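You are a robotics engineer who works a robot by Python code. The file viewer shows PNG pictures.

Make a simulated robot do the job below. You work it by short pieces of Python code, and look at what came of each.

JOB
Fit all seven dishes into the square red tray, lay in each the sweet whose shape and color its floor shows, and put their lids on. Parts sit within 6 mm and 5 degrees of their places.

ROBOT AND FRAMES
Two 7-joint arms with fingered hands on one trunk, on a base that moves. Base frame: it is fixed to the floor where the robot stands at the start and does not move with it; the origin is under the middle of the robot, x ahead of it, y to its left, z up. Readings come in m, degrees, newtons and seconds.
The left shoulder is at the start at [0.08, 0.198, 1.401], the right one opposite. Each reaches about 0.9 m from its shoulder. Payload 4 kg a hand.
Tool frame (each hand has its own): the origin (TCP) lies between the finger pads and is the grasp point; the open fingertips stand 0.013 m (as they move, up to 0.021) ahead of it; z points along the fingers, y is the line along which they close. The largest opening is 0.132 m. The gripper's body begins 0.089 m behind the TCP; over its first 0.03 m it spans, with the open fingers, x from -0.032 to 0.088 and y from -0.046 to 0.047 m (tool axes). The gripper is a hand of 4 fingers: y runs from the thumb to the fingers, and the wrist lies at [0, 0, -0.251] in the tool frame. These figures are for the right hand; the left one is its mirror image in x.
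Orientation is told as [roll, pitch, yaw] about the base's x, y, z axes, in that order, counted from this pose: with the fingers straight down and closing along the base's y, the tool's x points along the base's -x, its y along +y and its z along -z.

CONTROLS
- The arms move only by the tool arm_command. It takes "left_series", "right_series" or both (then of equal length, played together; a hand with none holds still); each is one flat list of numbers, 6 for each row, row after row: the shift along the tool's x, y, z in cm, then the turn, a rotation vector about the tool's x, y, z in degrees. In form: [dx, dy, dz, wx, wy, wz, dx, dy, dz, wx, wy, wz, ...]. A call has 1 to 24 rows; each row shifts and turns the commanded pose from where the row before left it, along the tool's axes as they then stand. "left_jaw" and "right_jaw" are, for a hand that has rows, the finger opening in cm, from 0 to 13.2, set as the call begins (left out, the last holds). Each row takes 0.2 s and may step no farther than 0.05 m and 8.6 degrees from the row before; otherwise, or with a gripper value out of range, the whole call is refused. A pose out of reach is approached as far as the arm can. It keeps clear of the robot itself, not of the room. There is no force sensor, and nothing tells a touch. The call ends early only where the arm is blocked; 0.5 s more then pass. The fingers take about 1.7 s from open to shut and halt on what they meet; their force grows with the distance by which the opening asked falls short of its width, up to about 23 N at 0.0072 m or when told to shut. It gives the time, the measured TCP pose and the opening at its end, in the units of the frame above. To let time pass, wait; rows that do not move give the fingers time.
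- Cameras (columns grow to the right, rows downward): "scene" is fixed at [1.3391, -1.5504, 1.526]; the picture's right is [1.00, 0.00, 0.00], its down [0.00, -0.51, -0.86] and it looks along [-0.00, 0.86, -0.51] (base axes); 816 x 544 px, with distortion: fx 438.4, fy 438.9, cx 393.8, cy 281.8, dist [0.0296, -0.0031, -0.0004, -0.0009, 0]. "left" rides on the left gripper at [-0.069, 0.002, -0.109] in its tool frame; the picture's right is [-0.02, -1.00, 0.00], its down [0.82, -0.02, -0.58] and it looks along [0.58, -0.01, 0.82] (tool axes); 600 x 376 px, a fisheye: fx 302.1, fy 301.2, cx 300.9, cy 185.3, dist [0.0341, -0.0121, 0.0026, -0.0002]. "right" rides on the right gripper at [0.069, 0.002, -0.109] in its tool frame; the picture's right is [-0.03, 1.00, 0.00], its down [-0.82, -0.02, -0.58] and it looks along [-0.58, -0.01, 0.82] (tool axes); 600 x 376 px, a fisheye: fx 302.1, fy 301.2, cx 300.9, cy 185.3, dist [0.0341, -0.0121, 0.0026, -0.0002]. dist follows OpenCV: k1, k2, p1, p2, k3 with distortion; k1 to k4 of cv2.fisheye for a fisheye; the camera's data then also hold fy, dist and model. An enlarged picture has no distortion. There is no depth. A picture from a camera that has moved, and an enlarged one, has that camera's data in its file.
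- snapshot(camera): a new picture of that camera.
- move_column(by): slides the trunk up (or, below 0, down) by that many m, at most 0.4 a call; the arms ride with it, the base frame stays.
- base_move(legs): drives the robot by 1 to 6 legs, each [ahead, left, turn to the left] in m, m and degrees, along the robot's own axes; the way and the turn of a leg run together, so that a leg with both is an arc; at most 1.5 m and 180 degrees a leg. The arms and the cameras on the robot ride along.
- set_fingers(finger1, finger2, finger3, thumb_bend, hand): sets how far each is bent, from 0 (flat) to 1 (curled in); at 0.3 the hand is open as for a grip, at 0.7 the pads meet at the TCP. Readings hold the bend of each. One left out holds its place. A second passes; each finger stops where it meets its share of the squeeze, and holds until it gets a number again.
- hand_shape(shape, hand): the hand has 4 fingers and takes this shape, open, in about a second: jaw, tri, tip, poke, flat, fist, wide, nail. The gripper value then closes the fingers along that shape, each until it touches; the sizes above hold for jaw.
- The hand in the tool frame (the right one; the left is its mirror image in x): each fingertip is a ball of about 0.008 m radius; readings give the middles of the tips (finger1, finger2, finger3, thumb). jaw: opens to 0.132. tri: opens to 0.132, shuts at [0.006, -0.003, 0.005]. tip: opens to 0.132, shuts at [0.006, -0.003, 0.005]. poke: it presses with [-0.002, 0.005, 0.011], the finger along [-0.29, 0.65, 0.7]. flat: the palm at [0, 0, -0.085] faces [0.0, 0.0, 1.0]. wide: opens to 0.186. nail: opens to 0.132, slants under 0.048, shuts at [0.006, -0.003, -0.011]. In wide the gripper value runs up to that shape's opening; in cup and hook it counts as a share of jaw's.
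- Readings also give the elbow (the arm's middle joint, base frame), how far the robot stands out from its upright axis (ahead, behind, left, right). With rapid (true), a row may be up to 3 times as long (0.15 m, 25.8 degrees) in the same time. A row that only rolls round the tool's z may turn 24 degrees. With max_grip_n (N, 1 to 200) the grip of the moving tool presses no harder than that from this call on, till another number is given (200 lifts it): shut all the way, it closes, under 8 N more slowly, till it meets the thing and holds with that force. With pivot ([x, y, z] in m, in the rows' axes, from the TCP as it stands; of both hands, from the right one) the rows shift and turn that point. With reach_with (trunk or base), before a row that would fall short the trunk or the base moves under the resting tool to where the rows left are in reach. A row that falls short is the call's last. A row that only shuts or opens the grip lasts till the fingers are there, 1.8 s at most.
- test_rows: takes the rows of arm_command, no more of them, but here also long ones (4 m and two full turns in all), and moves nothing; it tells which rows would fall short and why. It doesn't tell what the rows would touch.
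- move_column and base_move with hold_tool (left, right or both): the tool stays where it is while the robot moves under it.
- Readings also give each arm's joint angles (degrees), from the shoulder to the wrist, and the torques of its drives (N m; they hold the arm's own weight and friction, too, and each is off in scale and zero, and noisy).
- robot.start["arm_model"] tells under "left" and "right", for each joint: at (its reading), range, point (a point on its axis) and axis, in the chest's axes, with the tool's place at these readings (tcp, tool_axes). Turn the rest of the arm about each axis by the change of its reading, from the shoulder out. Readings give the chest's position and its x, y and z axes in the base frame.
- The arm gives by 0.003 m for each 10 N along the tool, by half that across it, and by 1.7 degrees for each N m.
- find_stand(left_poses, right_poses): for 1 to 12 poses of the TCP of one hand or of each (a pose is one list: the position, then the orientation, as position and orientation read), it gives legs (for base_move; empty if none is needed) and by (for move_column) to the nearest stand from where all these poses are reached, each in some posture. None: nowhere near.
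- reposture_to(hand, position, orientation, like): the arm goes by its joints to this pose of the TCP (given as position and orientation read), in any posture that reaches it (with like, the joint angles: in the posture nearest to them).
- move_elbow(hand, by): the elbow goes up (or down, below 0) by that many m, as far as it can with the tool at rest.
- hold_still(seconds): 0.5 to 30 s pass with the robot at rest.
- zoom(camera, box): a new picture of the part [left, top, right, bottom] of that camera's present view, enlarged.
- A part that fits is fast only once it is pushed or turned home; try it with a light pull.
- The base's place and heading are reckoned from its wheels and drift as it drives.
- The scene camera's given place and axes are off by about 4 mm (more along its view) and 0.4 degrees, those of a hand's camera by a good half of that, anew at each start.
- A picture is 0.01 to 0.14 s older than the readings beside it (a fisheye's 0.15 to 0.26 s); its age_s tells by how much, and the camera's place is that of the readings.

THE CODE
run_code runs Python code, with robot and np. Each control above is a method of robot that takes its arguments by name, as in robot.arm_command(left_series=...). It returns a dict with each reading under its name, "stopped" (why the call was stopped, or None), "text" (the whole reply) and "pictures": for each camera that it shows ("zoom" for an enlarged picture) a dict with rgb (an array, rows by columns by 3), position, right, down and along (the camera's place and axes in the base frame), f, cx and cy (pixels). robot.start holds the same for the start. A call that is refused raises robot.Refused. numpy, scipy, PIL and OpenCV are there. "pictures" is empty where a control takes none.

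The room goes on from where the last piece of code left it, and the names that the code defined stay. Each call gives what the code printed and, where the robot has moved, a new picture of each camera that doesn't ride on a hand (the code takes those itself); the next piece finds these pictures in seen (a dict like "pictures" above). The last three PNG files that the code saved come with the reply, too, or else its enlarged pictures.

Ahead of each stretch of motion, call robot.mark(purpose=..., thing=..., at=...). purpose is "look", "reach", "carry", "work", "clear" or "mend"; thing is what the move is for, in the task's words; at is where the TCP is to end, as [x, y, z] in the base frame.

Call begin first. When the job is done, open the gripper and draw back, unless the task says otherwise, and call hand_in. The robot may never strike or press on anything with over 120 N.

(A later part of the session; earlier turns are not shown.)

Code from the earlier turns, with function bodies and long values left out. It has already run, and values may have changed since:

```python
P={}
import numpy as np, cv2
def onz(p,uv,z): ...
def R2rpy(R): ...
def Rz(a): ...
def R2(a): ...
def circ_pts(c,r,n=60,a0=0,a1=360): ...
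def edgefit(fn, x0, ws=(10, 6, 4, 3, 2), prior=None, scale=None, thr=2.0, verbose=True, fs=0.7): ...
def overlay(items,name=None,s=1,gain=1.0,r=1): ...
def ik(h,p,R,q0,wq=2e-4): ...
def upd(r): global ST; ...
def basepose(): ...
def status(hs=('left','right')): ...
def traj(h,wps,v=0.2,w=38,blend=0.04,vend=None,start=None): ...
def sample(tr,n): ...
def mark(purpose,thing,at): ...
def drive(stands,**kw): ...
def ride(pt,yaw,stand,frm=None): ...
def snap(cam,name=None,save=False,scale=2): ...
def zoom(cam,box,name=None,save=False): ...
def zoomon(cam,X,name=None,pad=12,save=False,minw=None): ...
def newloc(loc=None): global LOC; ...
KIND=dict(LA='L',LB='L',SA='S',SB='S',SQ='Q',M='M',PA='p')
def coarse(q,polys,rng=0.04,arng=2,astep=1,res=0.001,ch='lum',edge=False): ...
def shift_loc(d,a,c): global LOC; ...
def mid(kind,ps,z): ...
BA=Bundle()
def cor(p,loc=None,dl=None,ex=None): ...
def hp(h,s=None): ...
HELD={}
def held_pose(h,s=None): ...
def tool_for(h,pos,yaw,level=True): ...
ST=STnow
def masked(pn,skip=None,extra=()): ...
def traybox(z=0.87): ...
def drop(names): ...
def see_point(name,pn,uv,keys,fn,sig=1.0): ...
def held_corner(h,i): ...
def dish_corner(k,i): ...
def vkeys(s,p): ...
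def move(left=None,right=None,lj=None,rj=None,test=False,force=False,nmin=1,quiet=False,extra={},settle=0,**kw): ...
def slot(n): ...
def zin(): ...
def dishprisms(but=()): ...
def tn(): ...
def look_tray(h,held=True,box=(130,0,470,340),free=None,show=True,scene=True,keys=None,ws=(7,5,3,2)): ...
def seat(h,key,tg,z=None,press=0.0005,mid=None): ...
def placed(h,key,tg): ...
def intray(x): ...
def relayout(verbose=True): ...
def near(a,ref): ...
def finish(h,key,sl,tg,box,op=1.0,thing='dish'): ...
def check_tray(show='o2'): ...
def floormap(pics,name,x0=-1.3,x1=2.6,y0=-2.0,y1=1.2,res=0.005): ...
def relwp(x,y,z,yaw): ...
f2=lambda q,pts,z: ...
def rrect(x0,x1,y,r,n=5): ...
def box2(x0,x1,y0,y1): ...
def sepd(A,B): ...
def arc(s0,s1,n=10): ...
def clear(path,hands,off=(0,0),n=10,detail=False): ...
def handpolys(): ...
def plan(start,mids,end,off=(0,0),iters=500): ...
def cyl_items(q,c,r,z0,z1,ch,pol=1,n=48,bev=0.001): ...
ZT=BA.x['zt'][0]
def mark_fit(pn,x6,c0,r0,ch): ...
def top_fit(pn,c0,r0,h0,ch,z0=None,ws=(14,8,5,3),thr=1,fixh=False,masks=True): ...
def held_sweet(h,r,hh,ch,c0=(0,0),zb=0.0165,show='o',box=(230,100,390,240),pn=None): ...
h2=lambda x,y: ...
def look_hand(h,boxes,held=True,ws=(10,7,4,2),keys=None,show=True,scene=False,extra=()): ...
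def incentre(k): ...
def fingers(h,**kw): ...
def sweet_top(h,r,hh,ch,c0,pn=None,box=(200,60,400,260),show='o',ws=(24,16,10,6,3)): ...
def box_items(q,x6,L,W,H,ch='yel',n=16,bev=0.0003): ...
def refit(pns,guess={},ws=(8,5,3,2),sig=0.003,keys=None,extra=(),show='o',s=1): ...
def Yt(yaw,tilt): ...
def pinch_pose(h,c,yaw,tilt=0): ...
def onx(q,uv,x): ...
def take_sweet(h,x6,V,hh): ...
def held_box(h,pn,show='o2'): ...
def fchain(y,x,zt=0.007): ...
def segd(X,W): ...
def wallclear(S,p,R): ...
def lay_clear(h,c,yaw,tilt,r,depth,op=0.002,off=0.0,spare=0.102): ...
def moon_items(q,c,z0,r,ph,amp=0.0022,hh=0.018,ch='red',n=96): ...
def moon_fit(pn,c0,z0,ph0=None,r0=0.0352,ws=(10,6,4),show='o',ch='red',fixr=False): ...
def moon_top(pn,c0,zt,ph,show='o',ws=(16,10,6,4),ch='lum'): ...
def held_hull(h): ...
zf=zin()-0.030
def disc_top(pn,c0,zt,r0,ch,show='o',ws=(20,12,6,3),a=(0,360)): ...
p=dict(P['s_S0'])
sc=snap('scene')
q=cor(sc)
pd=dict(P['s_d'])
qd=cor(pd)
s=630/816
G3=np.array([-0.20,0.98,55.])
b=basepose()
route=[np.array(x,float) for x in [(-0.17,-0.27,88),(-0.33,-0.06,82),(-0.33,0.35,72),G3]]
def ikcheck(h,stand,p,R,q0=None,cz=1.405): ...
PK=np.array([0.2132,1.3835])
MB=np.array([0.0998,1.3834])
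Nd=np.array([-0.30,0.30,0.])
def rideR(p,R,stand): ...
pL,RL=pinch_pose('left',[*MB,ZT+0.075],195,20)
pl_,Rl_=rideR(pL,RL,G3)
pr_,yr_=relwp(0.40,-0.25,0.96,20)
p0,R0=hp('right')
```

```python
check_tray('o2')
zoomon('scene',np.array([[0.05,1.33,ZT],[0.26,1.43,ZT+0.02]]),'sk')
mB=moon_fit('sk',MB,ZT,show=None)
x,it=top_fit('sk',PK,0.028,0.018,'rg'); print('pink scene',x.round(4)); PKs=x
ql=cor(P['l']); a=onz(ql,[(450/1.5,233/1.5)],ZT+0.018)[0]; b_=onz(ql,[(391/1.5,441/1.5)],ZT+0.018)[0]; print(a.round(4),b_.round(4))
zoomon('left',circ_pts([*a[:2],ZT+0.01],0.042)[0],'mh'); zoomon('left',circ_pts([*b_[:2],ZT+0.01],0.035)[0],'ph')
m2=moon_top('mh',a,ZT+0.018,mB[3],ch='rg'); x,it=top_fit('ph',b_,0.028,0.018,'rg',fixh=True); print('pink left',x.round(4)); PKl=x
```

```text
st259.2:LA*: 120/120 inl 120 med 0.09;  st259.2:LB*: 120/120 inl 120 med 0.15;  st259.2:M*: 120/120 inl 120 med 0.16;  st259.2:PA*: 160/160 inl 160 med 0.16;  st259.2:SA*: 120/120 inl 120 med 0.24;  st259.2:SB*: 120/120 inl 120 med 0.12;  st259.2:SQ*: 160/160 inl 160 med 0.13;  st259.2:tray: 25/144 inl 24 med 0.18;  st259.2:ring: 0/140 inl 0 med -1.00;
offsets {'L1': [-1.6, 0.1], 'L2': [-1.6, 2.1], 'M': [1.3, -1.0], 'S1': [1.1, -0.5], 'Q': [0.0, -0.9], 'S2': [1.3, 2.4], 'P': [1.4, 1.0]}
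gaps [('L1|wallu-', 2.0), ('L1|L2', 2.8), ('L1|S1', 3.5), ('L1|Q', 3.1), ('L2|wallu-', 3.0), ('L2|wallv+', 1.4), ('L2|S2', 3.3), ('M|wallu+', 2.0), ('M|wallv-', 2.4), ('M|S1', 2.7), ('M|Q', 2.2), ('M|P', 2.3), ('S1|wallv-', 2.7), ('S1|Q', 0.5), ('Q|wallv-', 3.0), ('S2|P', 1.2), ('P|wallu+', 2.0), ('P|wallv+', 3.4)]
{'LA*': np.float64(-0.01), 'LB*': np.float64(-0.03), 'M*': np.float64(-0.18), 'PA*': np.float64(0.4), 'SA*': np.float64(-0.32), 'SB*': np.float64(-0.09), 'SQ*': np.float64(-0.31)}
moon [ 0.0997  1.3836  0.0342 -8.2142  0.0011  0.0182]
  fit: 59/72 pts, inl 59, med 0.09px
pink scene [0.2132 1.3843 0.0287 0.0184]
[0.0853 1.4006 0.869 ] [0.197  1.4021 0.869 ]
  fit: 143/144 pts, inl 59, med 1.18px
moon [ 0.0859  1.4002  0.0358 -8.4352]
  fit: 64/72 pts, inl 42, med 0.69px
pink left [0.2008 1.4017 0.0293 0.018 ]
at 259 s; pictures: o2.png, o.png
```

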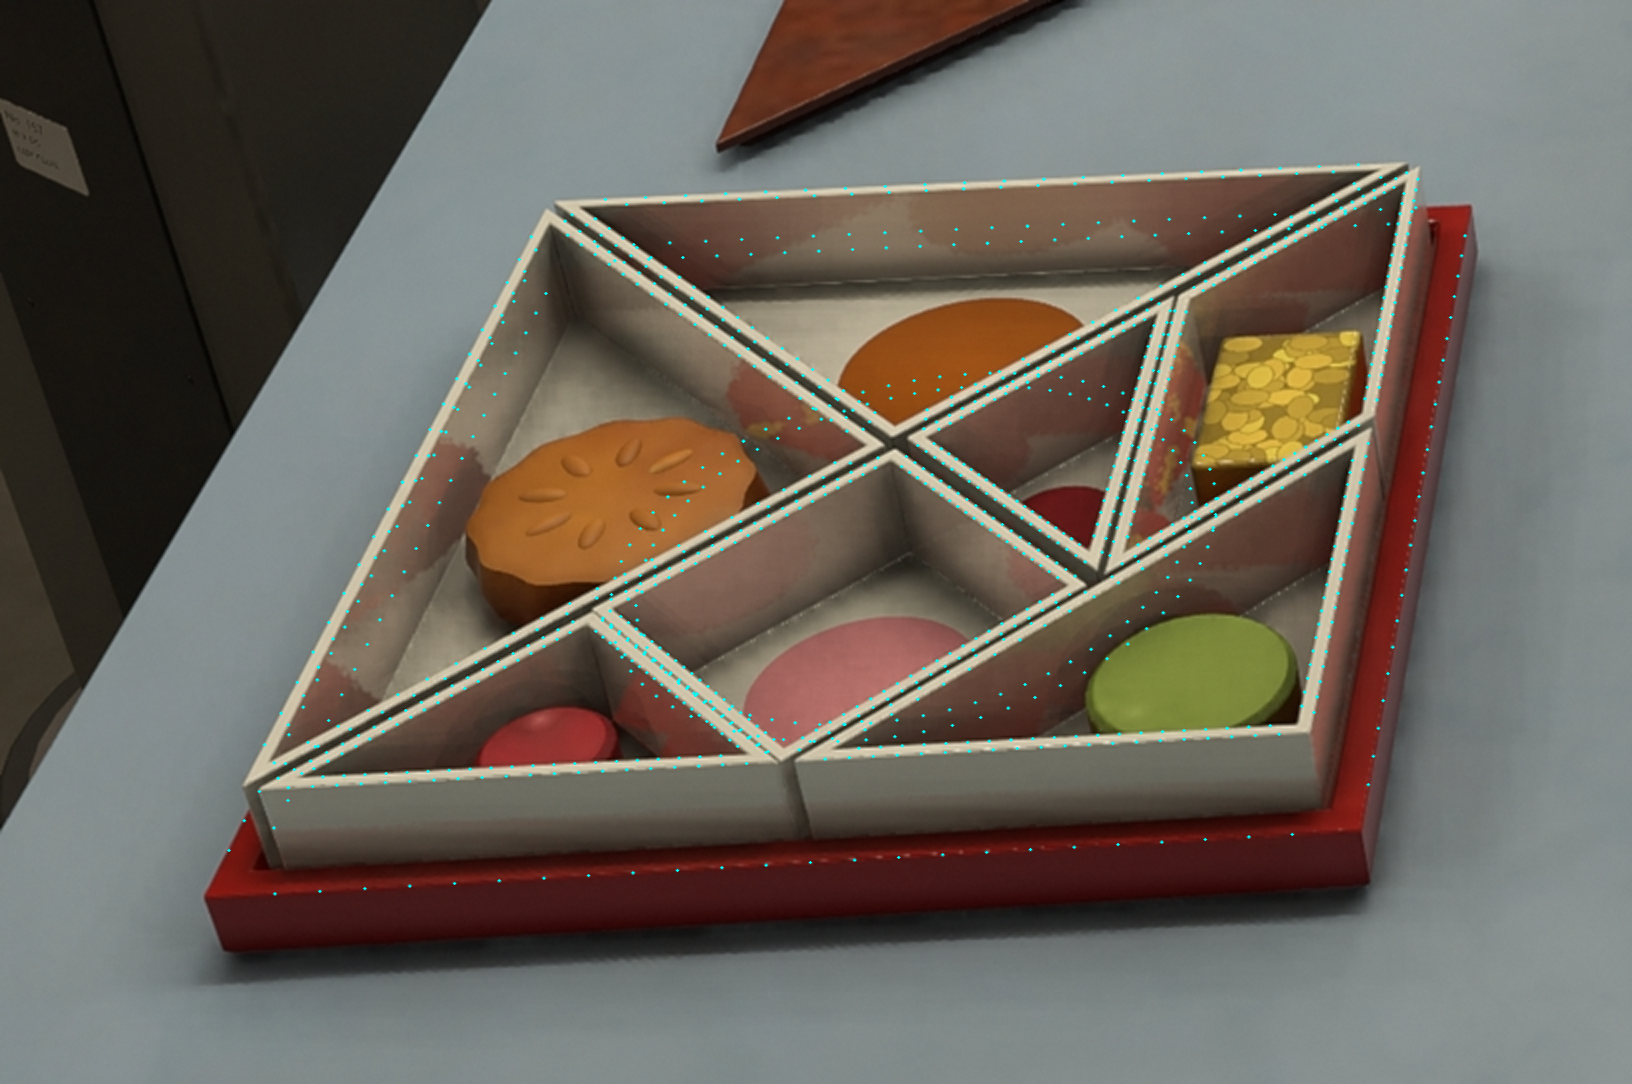

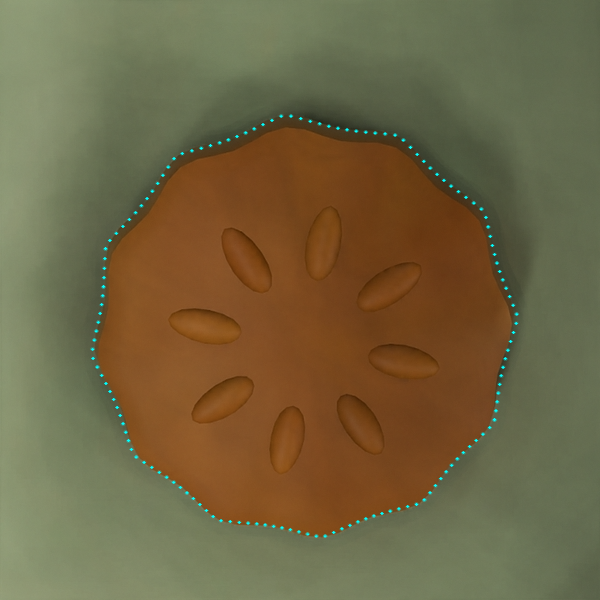

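```python
m2=moon_top('mh',m2,ZT+0.018,m2[3],ch='lum',ws=(8,5,3)) if False else m2
q=BA.pic(P['mh']); x=edgefit(lambda x:moon_items(q,x[:2],ZT,x[2],x[3],0.0018,0.018,ch='rg'),m2,scale=[1e-3,1e-3,1e-3,3],ws=(8,5,3),thr=1); print(x.round(4)); m2=x
d=((m2[:2]-mB[:2])+(PKl[:2]-PKs[:2]))/2; print(d); shift_loc(d,0,MB); m2[:2]-=d; PKl[:2]-=d
status()
p,R=pinch_pose('left',[*m2[:2],ZT+0.0125],m2[3]+15+180,20); print(p,R2rpy(R))
move(left=[(p+[0,0,0.03],R,0.08),(p+[0,0,0.01],R,0.07),(p,R,0.04)])
fingers('left',finger2=0.62,finger3=0.62,finger1=0.05,thumb_bend=0.05)
snap('left','l',save=True,scale=1.5)
```

```text
fit: 92/96 pts, inl 45, med 1.06px
[ 0.086   1.4002  0.0359 -8.3184]
[-0.013  0.017]
left [0.0929 1.3789 0.9385] [  -0.23  -19.89 -164.88] gap 0.09 q [-28.6, 27.4, 24.0, 44.2, 110.5, 153.5, 12.3]
right [0.2423 1.166  0.9611] [-0.1  -0.2  75.08] gap 0.0789 q [9.1, -31.1, 59.1, 83.9, 121.8, 145.5, 3.0]
base [-0.19   0.98  55.083] chest z 1.4075 t 259.2 stopped None
[0.0842 1.3814 0.8748] [   0.      -20.     -173.3184]
left [0.0853 1.3841 0.8742] [  -0.1   -20.   -173.22] gap 0.09 q [-29.0, 31.5, 10.3, 45.4, 123.3, 134.3, 19.9]
base [-0.19   0.98  55.083] chest z 1.4075 t 260.8 stopped None
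left bend [0.21, 0.5, 0.5, 0.33] tips [[-0.0184, 0.0841, -0.0021], [0.0181, 0.0399, 0.0055], [0.0178, -0.0412, 0.0058], [-0.0174, -0.0853, -0.0011]] gap 0.1539 None
at 262 s; pictures: scene, l.png
```

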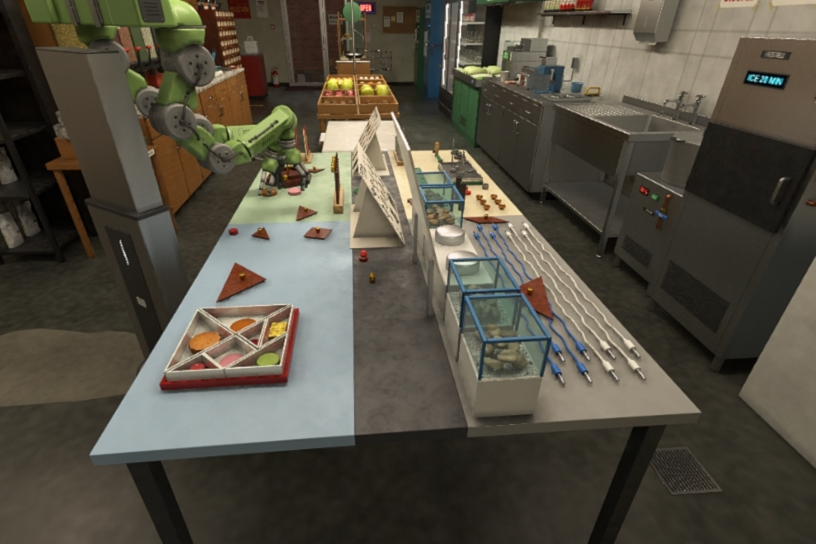

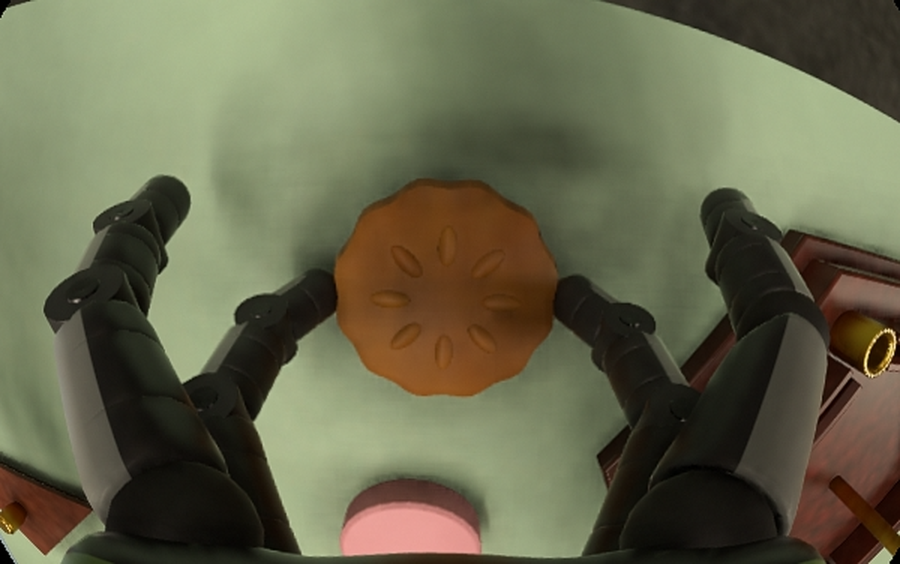

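```python
zoom('left',(205,100,390,285),'mh2'); q=BA.pic(P['mh2']); m3=edgefit(lambda x:moon_items(q,x[:2],ZT,x[2],x[3],0.0018,0.018,ch='rg'),m2,scale=[1e-3,1e-3,1e-3,3],ws=(10,6,3),thr=1); print(m3.round(4))
take_sweet('left',[m3[0],m3[1],ZT+0.018,0,0,R2rpy(hp('left')[1])[2]],circ_pts([0,0,0],0.036,12)[0][:,:2],0.018)
b=basepose(); p0,R0=hp('left'); pc,_=relwp(0.42,0.30,0.955,0); RLc=Yt(270+b[2],-20); RLm=Yt(240,-20)
pk=(PKl[:2]+PKs[:2])/2; pP,RP=pinch_pose('right',[*pk,ZT+0.0125],80,0); r0,Rr0=hp('right')
mark('reach','pink sweet',pP)
wl=[(p0+[0,0,0.012],R0,0.05),(p0+[-0.01,0,0.07],R0,0.12),(np.r_[-0.06,1.41,0.955],RLm),(pc,RLc)]
wr=[(r0+[0,0.002,0],Rr0,0.002/1.9),(pP+[0.005,-0.03,0.07],RP,0.13),(pP+[0,0,0.035],RP,0.07)]
for h,w in (('left',wl),('right',wr)): print(h,len(traj(h,w,w=41)[0])*0.02)
tl=sample(traj('left',wl,w=41),24); tr=sample(traj('right',wr,w=41),24)
print([round(float(min(np.linalg.norm((a[0]-s*a[1][:,2])-(c[0]-s2*c[1][:,2])) for s in(0,.12,.25) for s2 in (0,.12,.25))),2) for a,c in zip(tl,tr)])
move(left=wl,right=wr,w=41,settle=1)
print(ST['left_fingertips'],ST['left_bend'])
snap('right','r',save=True,scale=1.5); snap('left','l',save=True,scale=1.2)
```

```text
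fit: 119/144 pts, inl 68, med 0.83px
[ 0.0986  1.384   0.0357 -8.4488]
left 4.46
right 4.26
[0.24, 0.24, 0.24, 0.25, 0.24, 0.25, 0.27, 0.29, 0.31, 0.33, 0.35, 0.37, 0.38, 0.38, 0.38, 0.38, 0.38, 0.38, 0.38, 0.39, 0.39, 0.41, 0.42, 0.43, 0.43]
left [-0.1951  1.497   0.955 ] [  0.   -20.1  -35.12] gap 0.1554 q [28.7, -11.6, 45.3, 75.9, 125.4, 164.1, 84.6]
right [0.2117 1.3672 0.9026] [ 0.1   0.1  79.98] gap 0.0789 q [-10.7, 10.2, 30.3, 59.5, 136.5, 124.5, 32.5]
base [-0.19   0.98  55.083] chest z 1.4084 t 267.9 stopped None
[[-0.0178, 0.085, -0.0022], [0.0181, 0.0399, 0.0055], [0.0178, -0.0412, 0.0058], [-0.0174, -0.0853, -0.0011]] [0.2, 0.5, 0.5, 0.32]
at 268 s; pictures: scene, r.png, l.png
```

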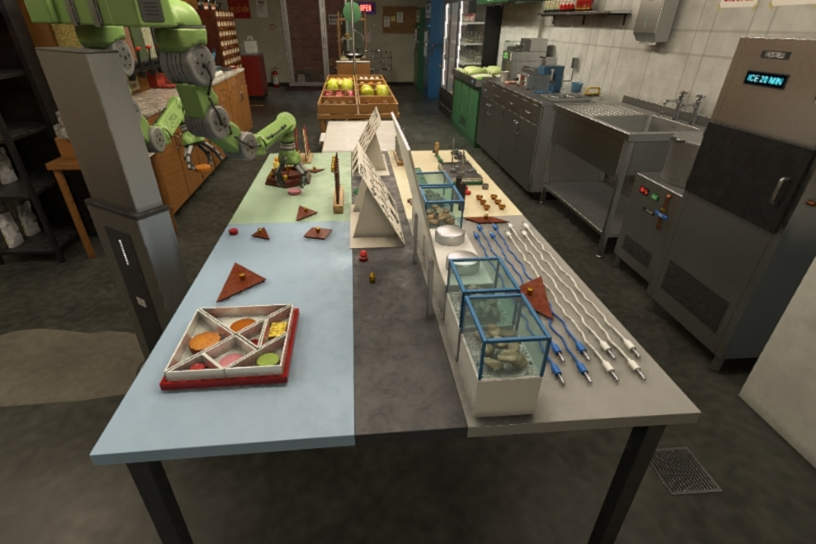

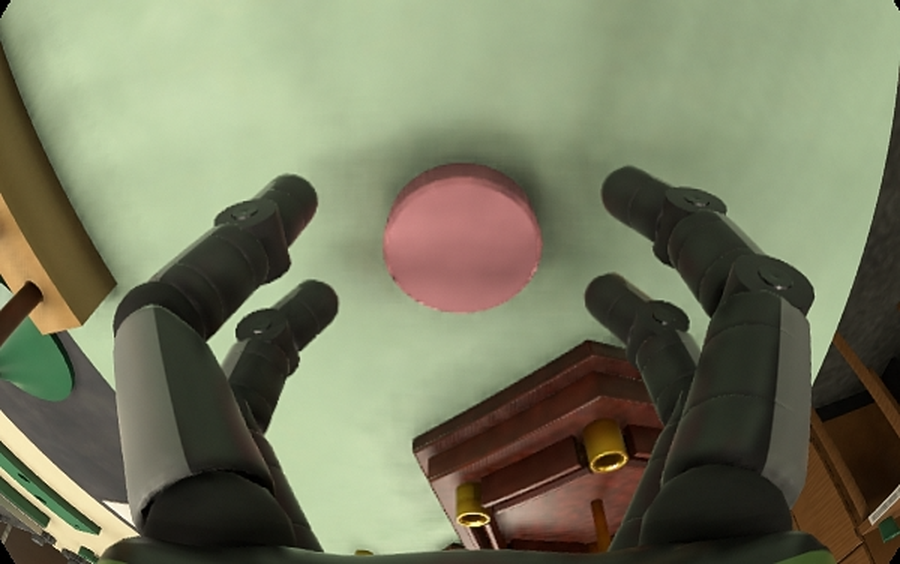

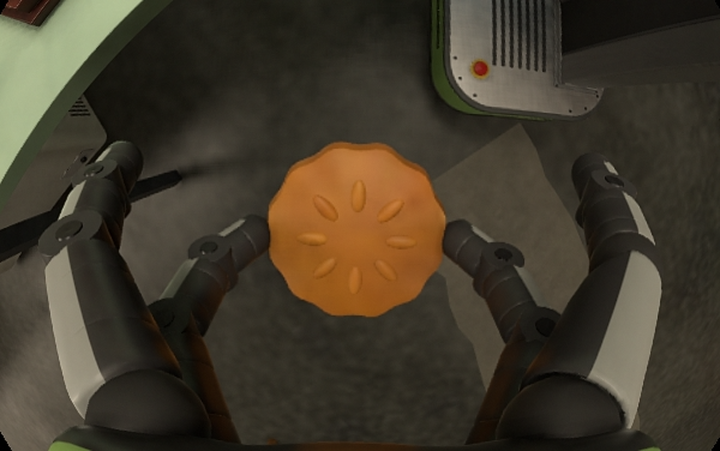

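```python
zoomon('right',circ_pts([*pk,ZT+0.01],0.036)[0],'ph'); x,it=top_fit('ph',pk,0.0282,0.018,'rg',fixh=True); print(x.round(4),pk); overlay(it,'o')
assert np.linalg.norm(x[:2]-pk)<0.005
p,R=pinch_pose('right',[*x[:2],ZT+0.013],80,0)
move(right=[(p+[0,0,0.02],R,0.05),(p,R,0.04)])
fingers('right',finger2=0.66,finger3=0.66,finger1=0.0,thumb_bend=0.0)
snap('right','r',save=True,scale=1.5)
zoom('right',(225,120,390,275),'ph2'); x2,it=top_fit('ph2',x,0.0282,0.018,'rg',fixh=True); tp,tR=hp('right'); T=np.array(ST['right_fingertips']); print(x2.round(4),'pinch at',(tp+tR@T[1:3].mean(0)).round(4))
```

```text
fit: 70/72 pts, inl 45, med 0.78px
[0.2127 1.386  0.0293 0.018 ] [0.2135 1.3845]
right [0.2095 1.3682 0.8697] [ 0.1   0.1  79.98] gap 0.0789 q [-10.9, 12.5, 24.9, 57.5, 141.1, 116.5, 37.3]
base [-0.19   0.98  55.083] chest z 1.4084 t 269.5 stopped None
right bend [0.33, 0.53, 0.53, 0.4] tips [[0.0178, 0.0693, 0.0021], [-0.0186, 0.0362, 0.0071], [-0.0181, -0.036, 0.0055], [0.0177, -0.0734, 0.0013]] gap 0.1279 None
  fit: 60/72 pts, inl 44, med 0.55px
[0.2128 1.3857 0.0292 0.018 ] pinch at [0.2129 1.3852 0.8635]
at 271 s; pictures: scene, o.png, r.png
```

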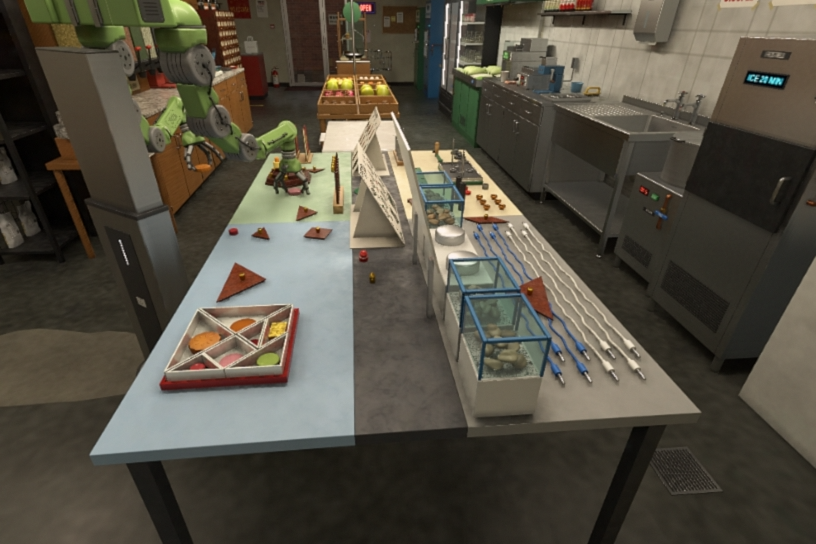

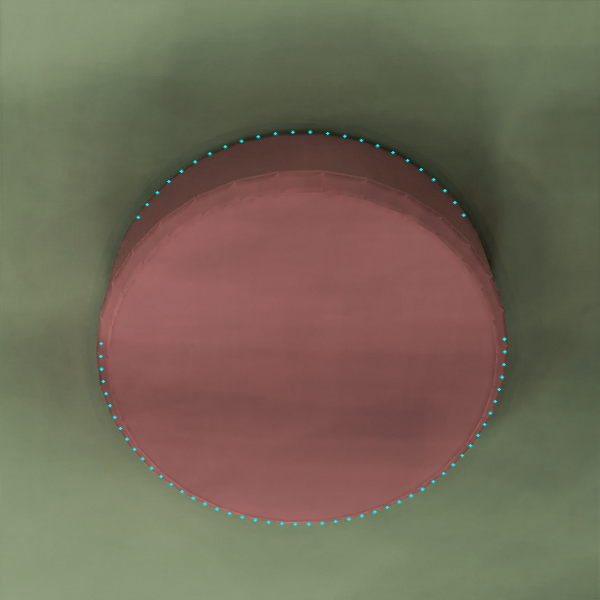

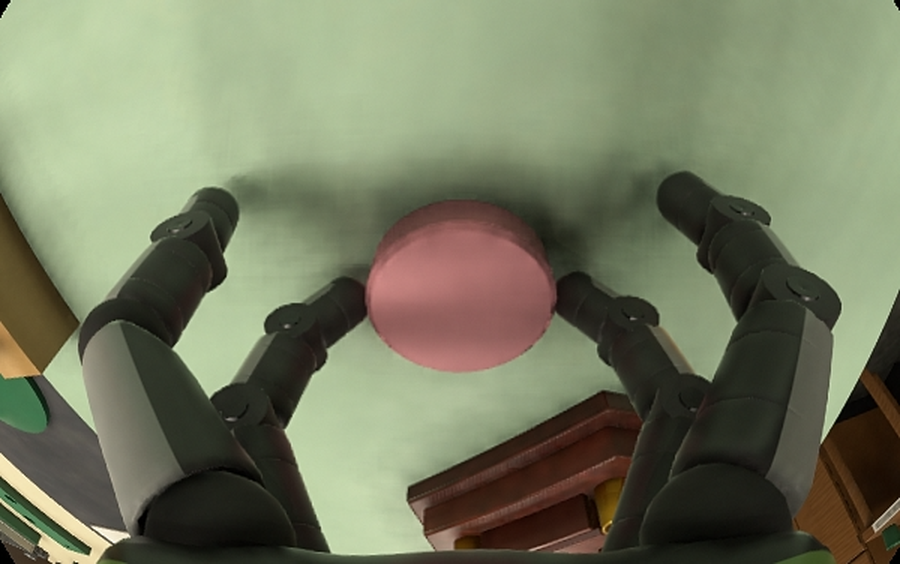

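```python
take_sweet('right',[x2[0],x2[1],ZT+0.018,0,0,R2rpy(hp('right')[1])[2]],circ_pts([0,0,0],0.0293,12)[0][:,:2],0.018)
p1,R1=tool_for('right',[*incentre('SQ*'),zin()+0.022+0.018],0); pr_,Rr_=rideR(p1,R1,Nd); p0,R0=hp('right')
mark('carry','pink sweet',p1-[0,0,0.04])
move(right=[(p0+[0,0,0.012],R0,0.05),(p0+[0,-0.005,0.05],R0,0.12),(pr_,Rr_,0.15)])
rt=[np.array([-0.27,0.62,25.]),Nd]
print(clear([basepose()]+rt,handpolys(),(0,0),14,True))
drive(rt); upd(robot.hold_still(seconds=0.5)); newloc()
print(ST['right_fingertips'],ST['left_fingertips'])
snap('right','r',save=True,scale=1.5); snap('left','l',save=True,scale=1.2)
```

```text
right [0.1461 1.3289 0.9331] [-0.1  -0.3  55.28] gap 0.143 q [-17.1, -3.8, 37.6, 74.7, 126.9, 138.6, 54.1]
base [-0.19   0.98  55.083] chest z 1.4084 t 272.9 stopped None
{'leg': np.float64(1.0781727366479292), 'leg0': np.float64(0.10835373818871549), 'sign': np.float64(1.6168428448283239), 'wallA': np.float64(1.4982005064063095), 'wallB': np.float64(1.0199707367339854), 'wallC': np.float64(2.068942975591904), 'top': np.float64(0.0960996218628698), 'tank0': np.float64(0.4534218958115501), 'hw0': np.float64(1.5027071859756236), 'tank1': np.float64(0.36812361449103914), 'hw1': np.float64(1.0885279204765086)}
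legs [[-0.296, -0.2271, -30.08], [-0.0993, -0.3084, -25.0]]
left [0.1232 0.5946 0.9534] [ -0.1  -20.1  -89.62] gap 0.1554 q [28.7, -11.4, 45.1, 75.9, 125.5, 164.0, 84.8]
right [0.1833 0.2194 0.9318] [-0.3  -0.1   0.08] gap 0.143 q [-17.0, -3.7, 37.7, 74.6, 126.7, 138.9, 54.3]
base [-0.298  0.291  0.583] chest z 1.4076 t 277.2 stopped None
[[0.0173, 0.0803, -0.0013], [-0.0186, 0.0362, 0.0071], [-0.0178, -0.0363, 0.0078], [0.0177, -0.0792, 0.0003]] [[-0.0178, 0.085, -0.0022], [0.0181, 0.0399, 0.0055], [0.0178, -0.0412, 0.0058], [-0.0174, -0.0853, -0.0011]]
at 278 s; pictures: scene, r.png, l.png
```

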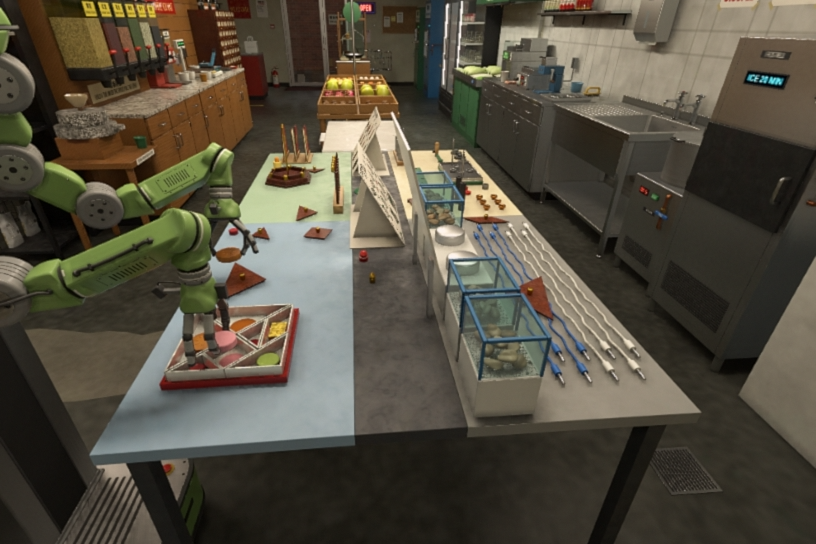

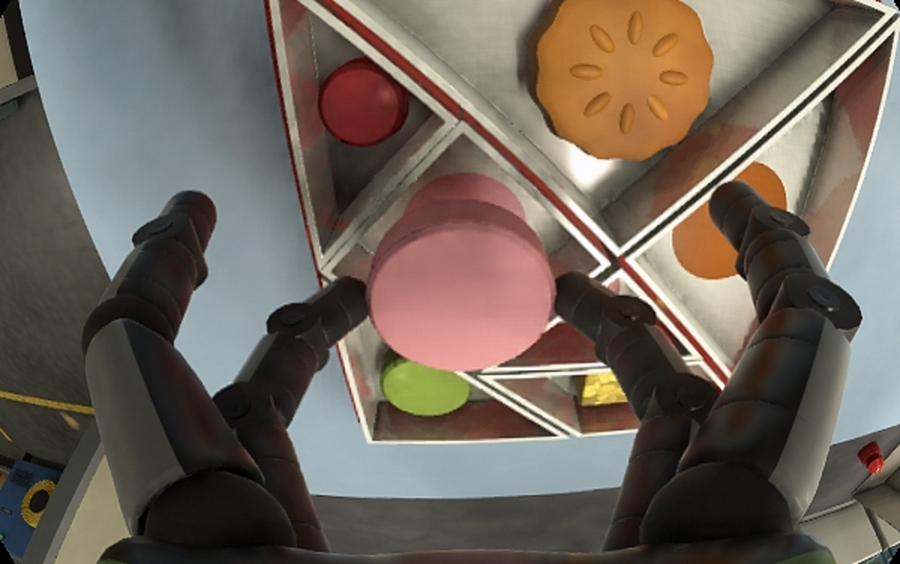

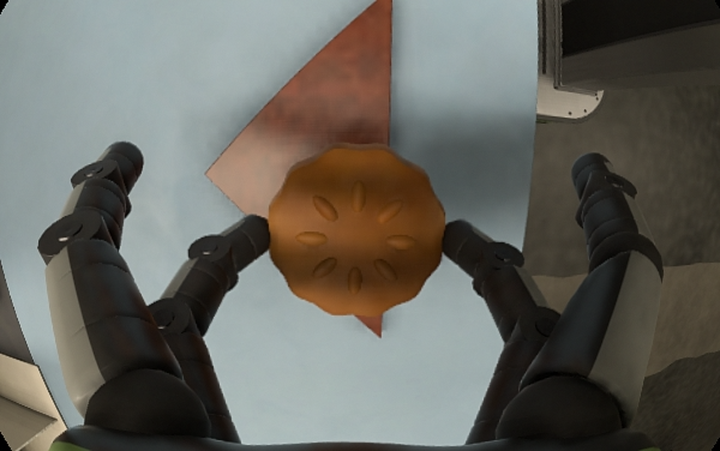

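```python
def reloc(h,pn,boxes,keys=('LA*','LB*','SQ*','SA*','M*','PA*'),rng=0.025,scene=True,extra=(),show='o'):
    q=cor(masked(pn)); d,a,c,sc=coarse(q,[mid(KIND[k],BA.x[k],zin()) for k in keys],rng=rng,arng=1.5,astep=0.5); print('coarse',d,a,round(sc,1)); shift_loc(d,a,c)
    return relook(h,boxes,scene,extra,show)
def relook(h,boxes,scene=True,extra=(),show='o',guess={},ws=(7,4,2)):
    t=tn(); pns=[]
    for i,b in enumerate(boxes): pns.append(f'{h}{t}_{i}'); zoom(h,b,pns[-1])
    if scene: zoomon('scene',np.vstack([traybox(0.85),traybox(0.9)]),'s'+t); pns.append('s'+t)
    n=refit(pns,guess,ws=ws,extra=list(extra),show=show); print(h,hp(h)[0].round(4),R2rpy(hp(h)[1]).round(2)); return n
n=reloc('right','r',[(170,0,420,250),(330,0,600,270),(220,190,430,310)])
print(held_pose('right').round(4),incentre('SQ*').round(4))
T=np.array(ST['right_fingertips'])
for dr in (0.016,0.013,0.010):
    p1,R1=tool_for('right',[*incentre('SQ*'),zf+0.018+dr],BA.x['SQ*'][2]-45)
    print(dr,[round(1e3*wallclear(fchain(y,-0.018,0.007)+fchain(-y,-0.018,0.007),p1,R1),1) for y in (0.036,0.0385,0.04)],[round(1e3*wallclear(fchain(y,0.018)+fchain(-y,0.018),p1,R1),1) for y in (0.08,0.09,0.1)])
```

```text
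coarse [ 0.012 -0.006] 1.0 11.4
pts 1875 inl 1806 med 0.19
offsets {'L1': [-1.6, -0.1], 'L2': [-1.6, 2.0], 'M': [1.3, -1.1], 'S1': [1.2, -0.7], 'Q': [0.1, -0.9], 'S2': [1.3, 2.4], 'P': [1.4, 1.0]}
gaps [('L1|wallu-', 1.9), ('L1|L2', 2.9), ('L1|S1', 3.5), ('L1|Q', 3.0), ('L2|wallu-', 3.0), ('L2|wallv+', 1.5), ('L2|S2', 3.2), ('M|wallu+', 2.1), ('M|wallv-', 2.3), ('M|S1', 2.8), ('M|Q', 2.2), ('M|P', 2.3), ('S1|wallv-', 2.4), ('S1|Q', 0.6), ('Q|wallv-', 3.0), ('S2|P', 1.2), ('P|wallu+', 2.0), ('P|wallv+', 3.4)]
angles {'L1': -0.03, 'L2': 0.01, 'M': -0.18, 'P': 0.41, 'S1': -0.44, 'S2': -0.1, 'Q': -0.37}
right [0.1674 0.2222 0.9316] [-0.13 -0.15 -0.81]
[ 0.1862  0.2222  0.9308 -0.1528 -0.2928 -0.8068] [0.1972 0.2243]
0.016 [2.8, 1.3, 0.4] [0.1, 2.3, 8.7]
0.013 [1.8, 0.4, -0.5] [-0.9, -0.7, 5.7]
0.01 [0.9, -0.5, -1.4] [-1.0, -3.7, 2.7]
at 278 s; pictures: o.png
```

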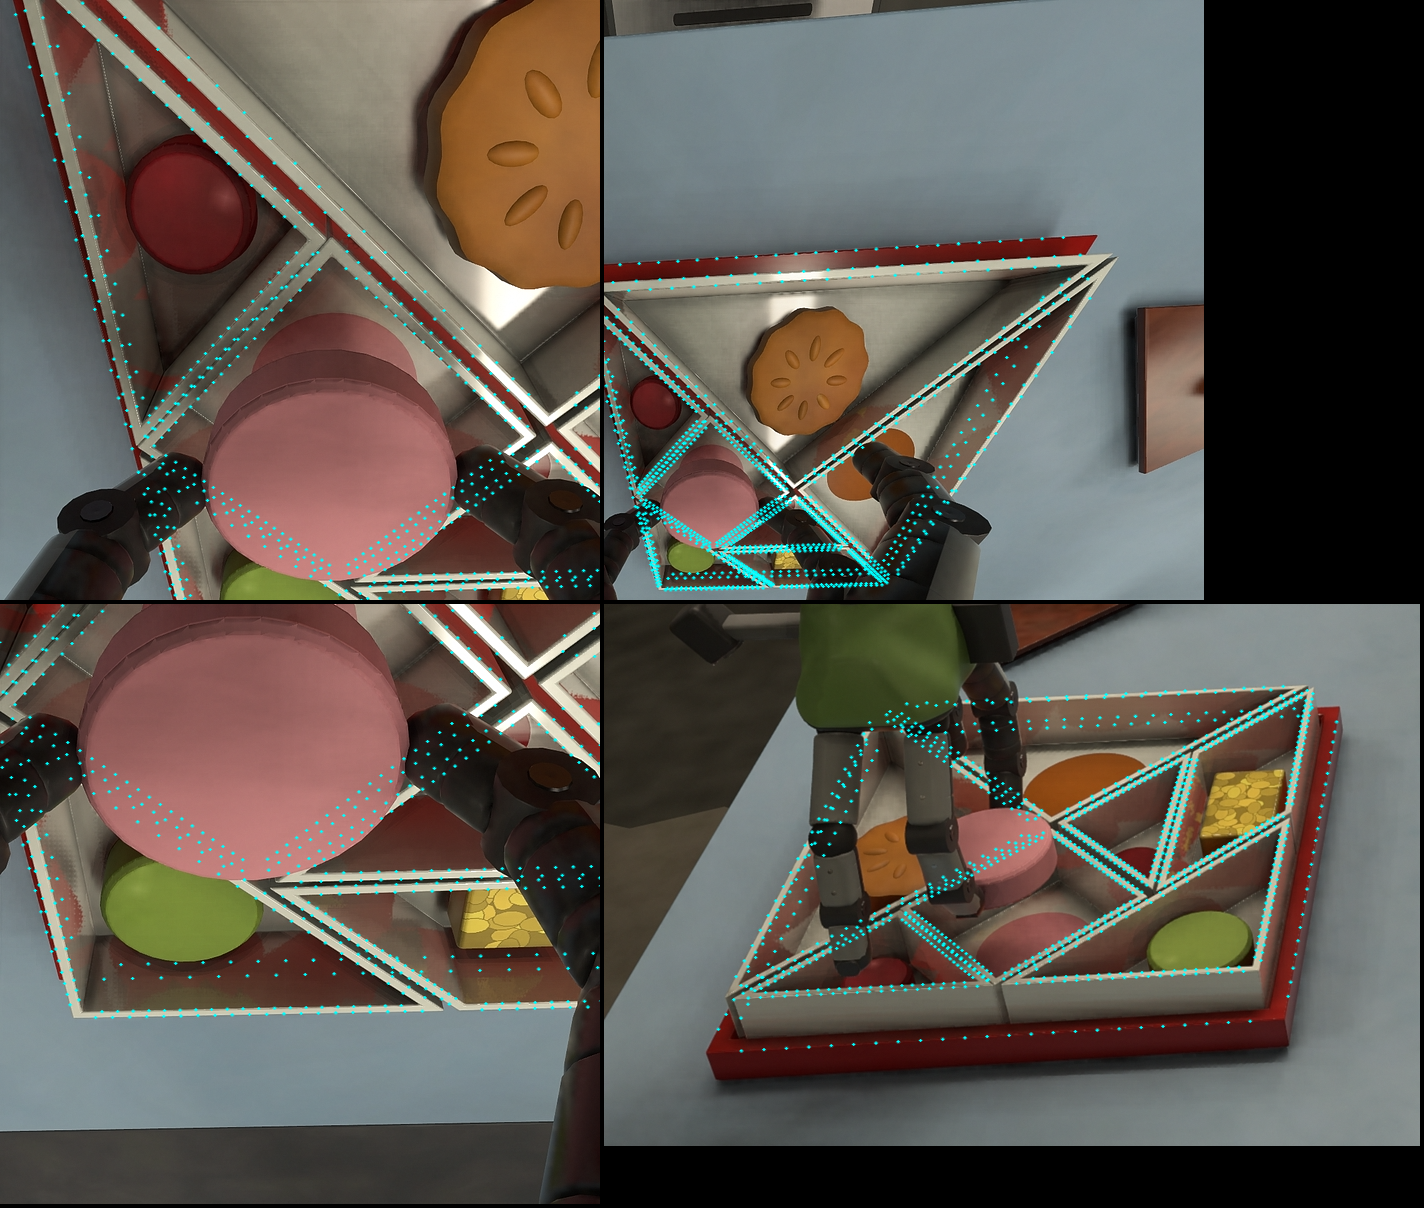

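```python
fingers('right',finger1=0.0,thumb_bend=0.0)
T=np.array(ST['right_fingertips']); assert abs(T[1,1]-0.0362)<0.002
zoom('right',(225,120,390,275),'ph3'); hz=held_pose('right'); q=BA.pic(P['ph3'])
x=edgefit(lambda x:cyl_items(q,x[:2],0.0292,hz[2]-0.018,hz[2],'col'),hz[:2],scale=[1e-3]*2,ws=(8,5,3)); print(x.round(4),hz.round(4))
p1,R1=tool_for('right',[*incentre('SQ*'),zf+0.018+0.014],BA.x['SQ*'][2]-45)
S=[(np.array(T[i]),0.008) for i in (0,3)]; print('spare',wallclear(S,p1,R1))
assert wallclear(S,p1,R1)>0.002 and np.linalg.norm(x-hz[:2])<0.0015
move(right=[(p1+[0,0,0.024],R1,0.05),(p1+[0,0,0.008],R1,0.06),(p1,R1,0.03)],settle=1)
n=relook('right',[(170,0,420,250),(220,190,430,330)],scene=True,show=None,ws=(5,3,2))
print(held_pose('right').round(4),incentre('SQ*').round(4)); snap('right','r',save=True,scale=1.5)
```

```text
right bend [0.17, 0.53, 0.53, 0.32] tips [[0.0181, 0.0876, -0.0033], [-0.0186, 0.0362, 0.0071], [-0.0178, -0.0363, 0.0078], [0.0178, -0.0877, -0.0034]] gap 0.161 None
  fit: 59/72 pts, inl 34, med 0.74px
[0.1857 0.2224] [ 0.1856  0.2226  0.9307 -0.0184 -0.1432 -0.7827]
spare -0.0015206967220335234
Traceback (most recent call last):
  File "code134", line 7, in <module>
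    assert wallclear(S,p1,R1)>0.002 and np.linalg.norm(x-hz[:2])<0.0015
           ^^^^^^^^^^^^^^^^^^^^^^^^^^^^^^^^^^^^^^^^^^^^^^^^^^^^^^^^^^^^
AssertionError
at 279 s; pictures: scene, 584_zoom.png
```

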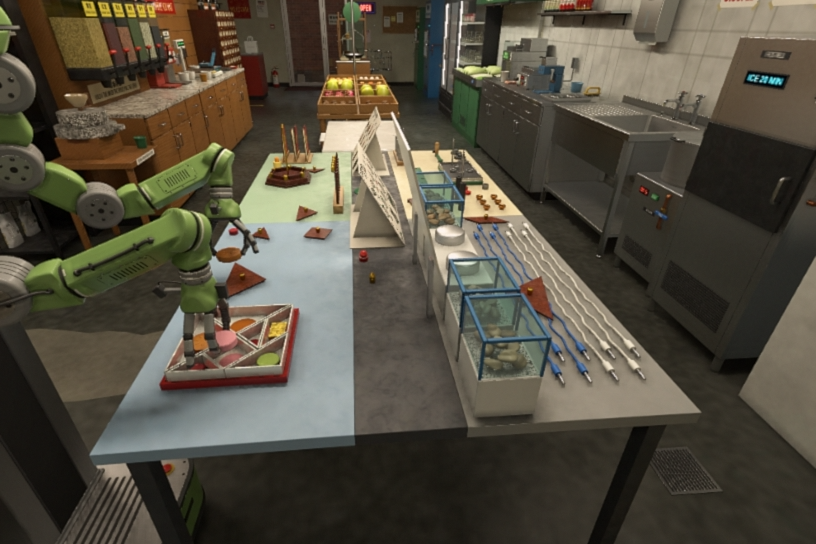

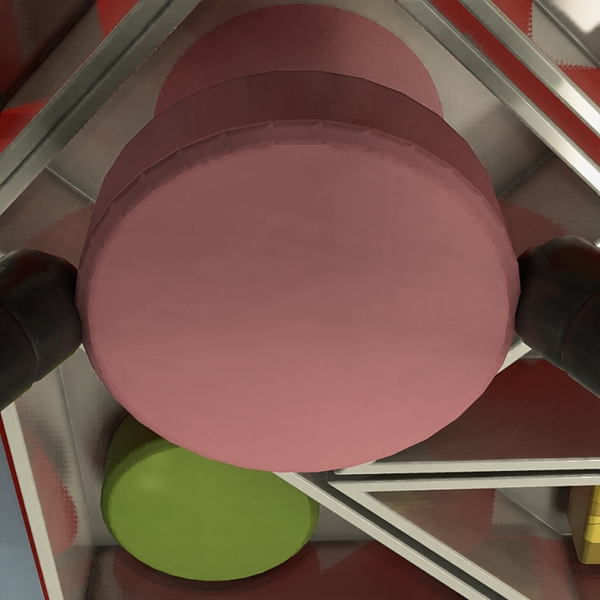

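```python
R1=Yt(BA.x['SQ*'][2]-45,4); rel_=HELD['right']['rel'][0]; R0=hp('right')[1]
cmid=rel_+R0.T@[0,0,-0.009]
p1=np.r_[incentre('SQ*'),zf+0.009+0.015]-R1@cmid
print('spare',wallclear(S,p1,R1),[round(1e3*wallclear(fchain(y,-0.018,0.007)+fchain(-y,-0.018,0.007),p1,R1),1) for y in (0.036,0.0385,0.04)])
assert wallclear(S,p1,R1)>0.0015
move(right=[(p1+[0,0,0.024],R1,0.05),(p1+[0,0,0.008],R1,0.06),(p1,R1,0.03)],settle=1)
n=relook('right',[(170,0,420,250),(220,190,430,330)],scene=True,show=None,ws=(5,3,2))
print(held_pose('right').round(4),incentre('SQ*').round(4)); snap('right','r',save=True,scale=1.5)
```

```text
spare 0.0017227593074454674 [3.0, 1.4, 0.5]
right [0.1786 0.2251 0.8972] [-0.2   3.6  -0.48] gap 0.1649 q [-16.1, 3.8, 30.5, 67.6, 131.9, 133.2, 57.3]
base [-0.31   0.304 -0.283] chest z 1.4073 t 280.5 stopped None
pts 1204 inl 1133 med 0.21
offsets {'L1': [-1.6, -0.2], 'L2': [-1.6, 2.1], 'M': [1.3, -1.0], 'S1': [1.1, -0.7], 'Q': [0.0, -1.0], 'S2': [1.3, 2.5], 'P': [1.4, 1.0]}
gaps [('L1|wallu-', 2.0), ('L1|L2', 3.0), ('L1|S1', 3.4), ('L1|Q', 2.9), ('L2|wallu-', 3.0), ('L2|wallv+', 1.5), ('L2|S2', 3.2), ('M|wallu+', 2.0), ('M|wallv-', 2.4), ('M|S1', 2.9), ('M|Q', 2.1), ('M|P', 2.3), ('S1|wallv-', 2.4), ('S1|Q', 0.5), ('Q|wallv-', 2.9), ('S2|P', 1.2), ('P|wallu+', 2.0), ('P|wallv+', 3.4)]
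angles {'L1': -0.02, 'L2': 0.02, 'M': -0.19, 'P': 0.39, 'S1': -0.41, 'S2': -0.09, 'Q': -0.33}
right [0.1801 0.2251 0.8976] [-0.11  3.69 -0.39]
[ 0.1987  0.2252  0.8955 -0.1292  3.5433 -0.3896] [0.1971 0.2243]
at 281 s; pictures: scene, r.png
```

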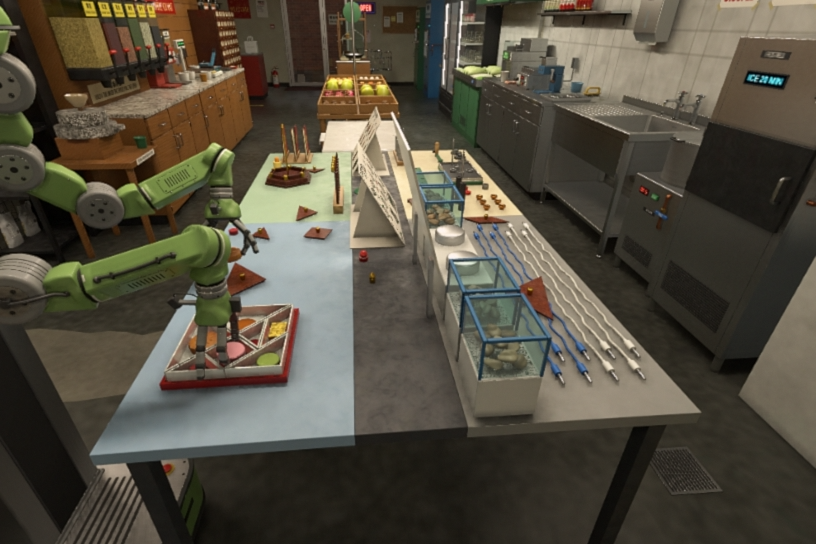

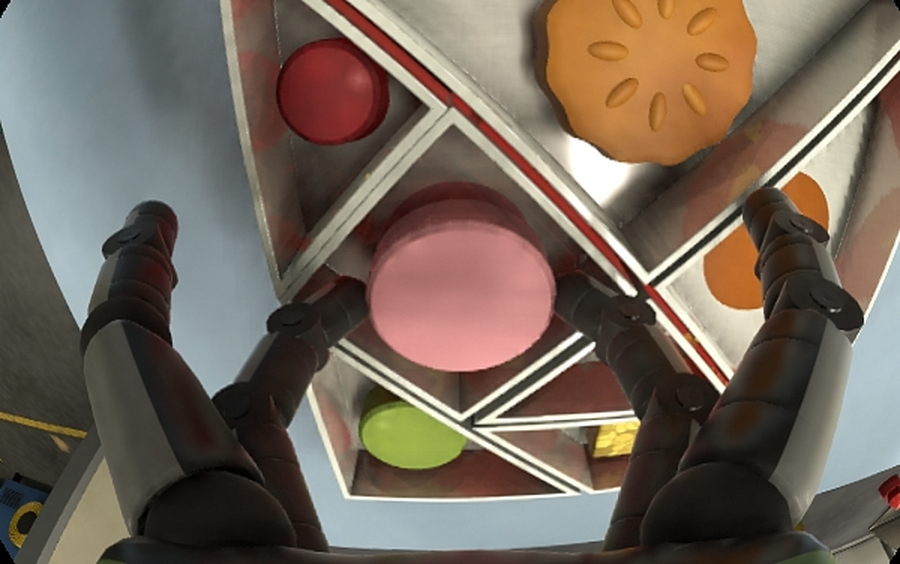

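```python
mark('clear','pink sweet',hp('right')[0]+[0,0,0.05])
fingers('right',finger2=0.511,finger3=0.511)
zoom('right',(215,90,400,275),'ph4'); snap('right','r',save=True,scale=1.5)
q=BA.pic(P['ph4']); x=edgefit(lambda x:cyl_items(q,x[:2],0.0292,zf,zf+0.018,'col')[:1],incentre('SQ*'),scale=[1e-3]*2,ws=(12,8,5,3)); print(x.round(4),incentre('SQ*').round(4))
overlay(cyl_items(q,x[:2],0.0292,zf,zf+0.018,'col'),'o')
```

```text
right bend [0.08, 0.53, 0.52, 0.24] tips [[0.0182, 0.096, -0.0081], [-0.0182, 0.0366, 0.0062], [-0.0181, -0.0377, 0.0071], [0.0178, -0.0988, -0.0081]] gap 0.1796 None
  fit: 45/48 pts, inl 39, med 0.38px
[0.1978 0.2251] [0.1971 0.2243]
at 282 s; pictures: scene, r.png, o.png
```

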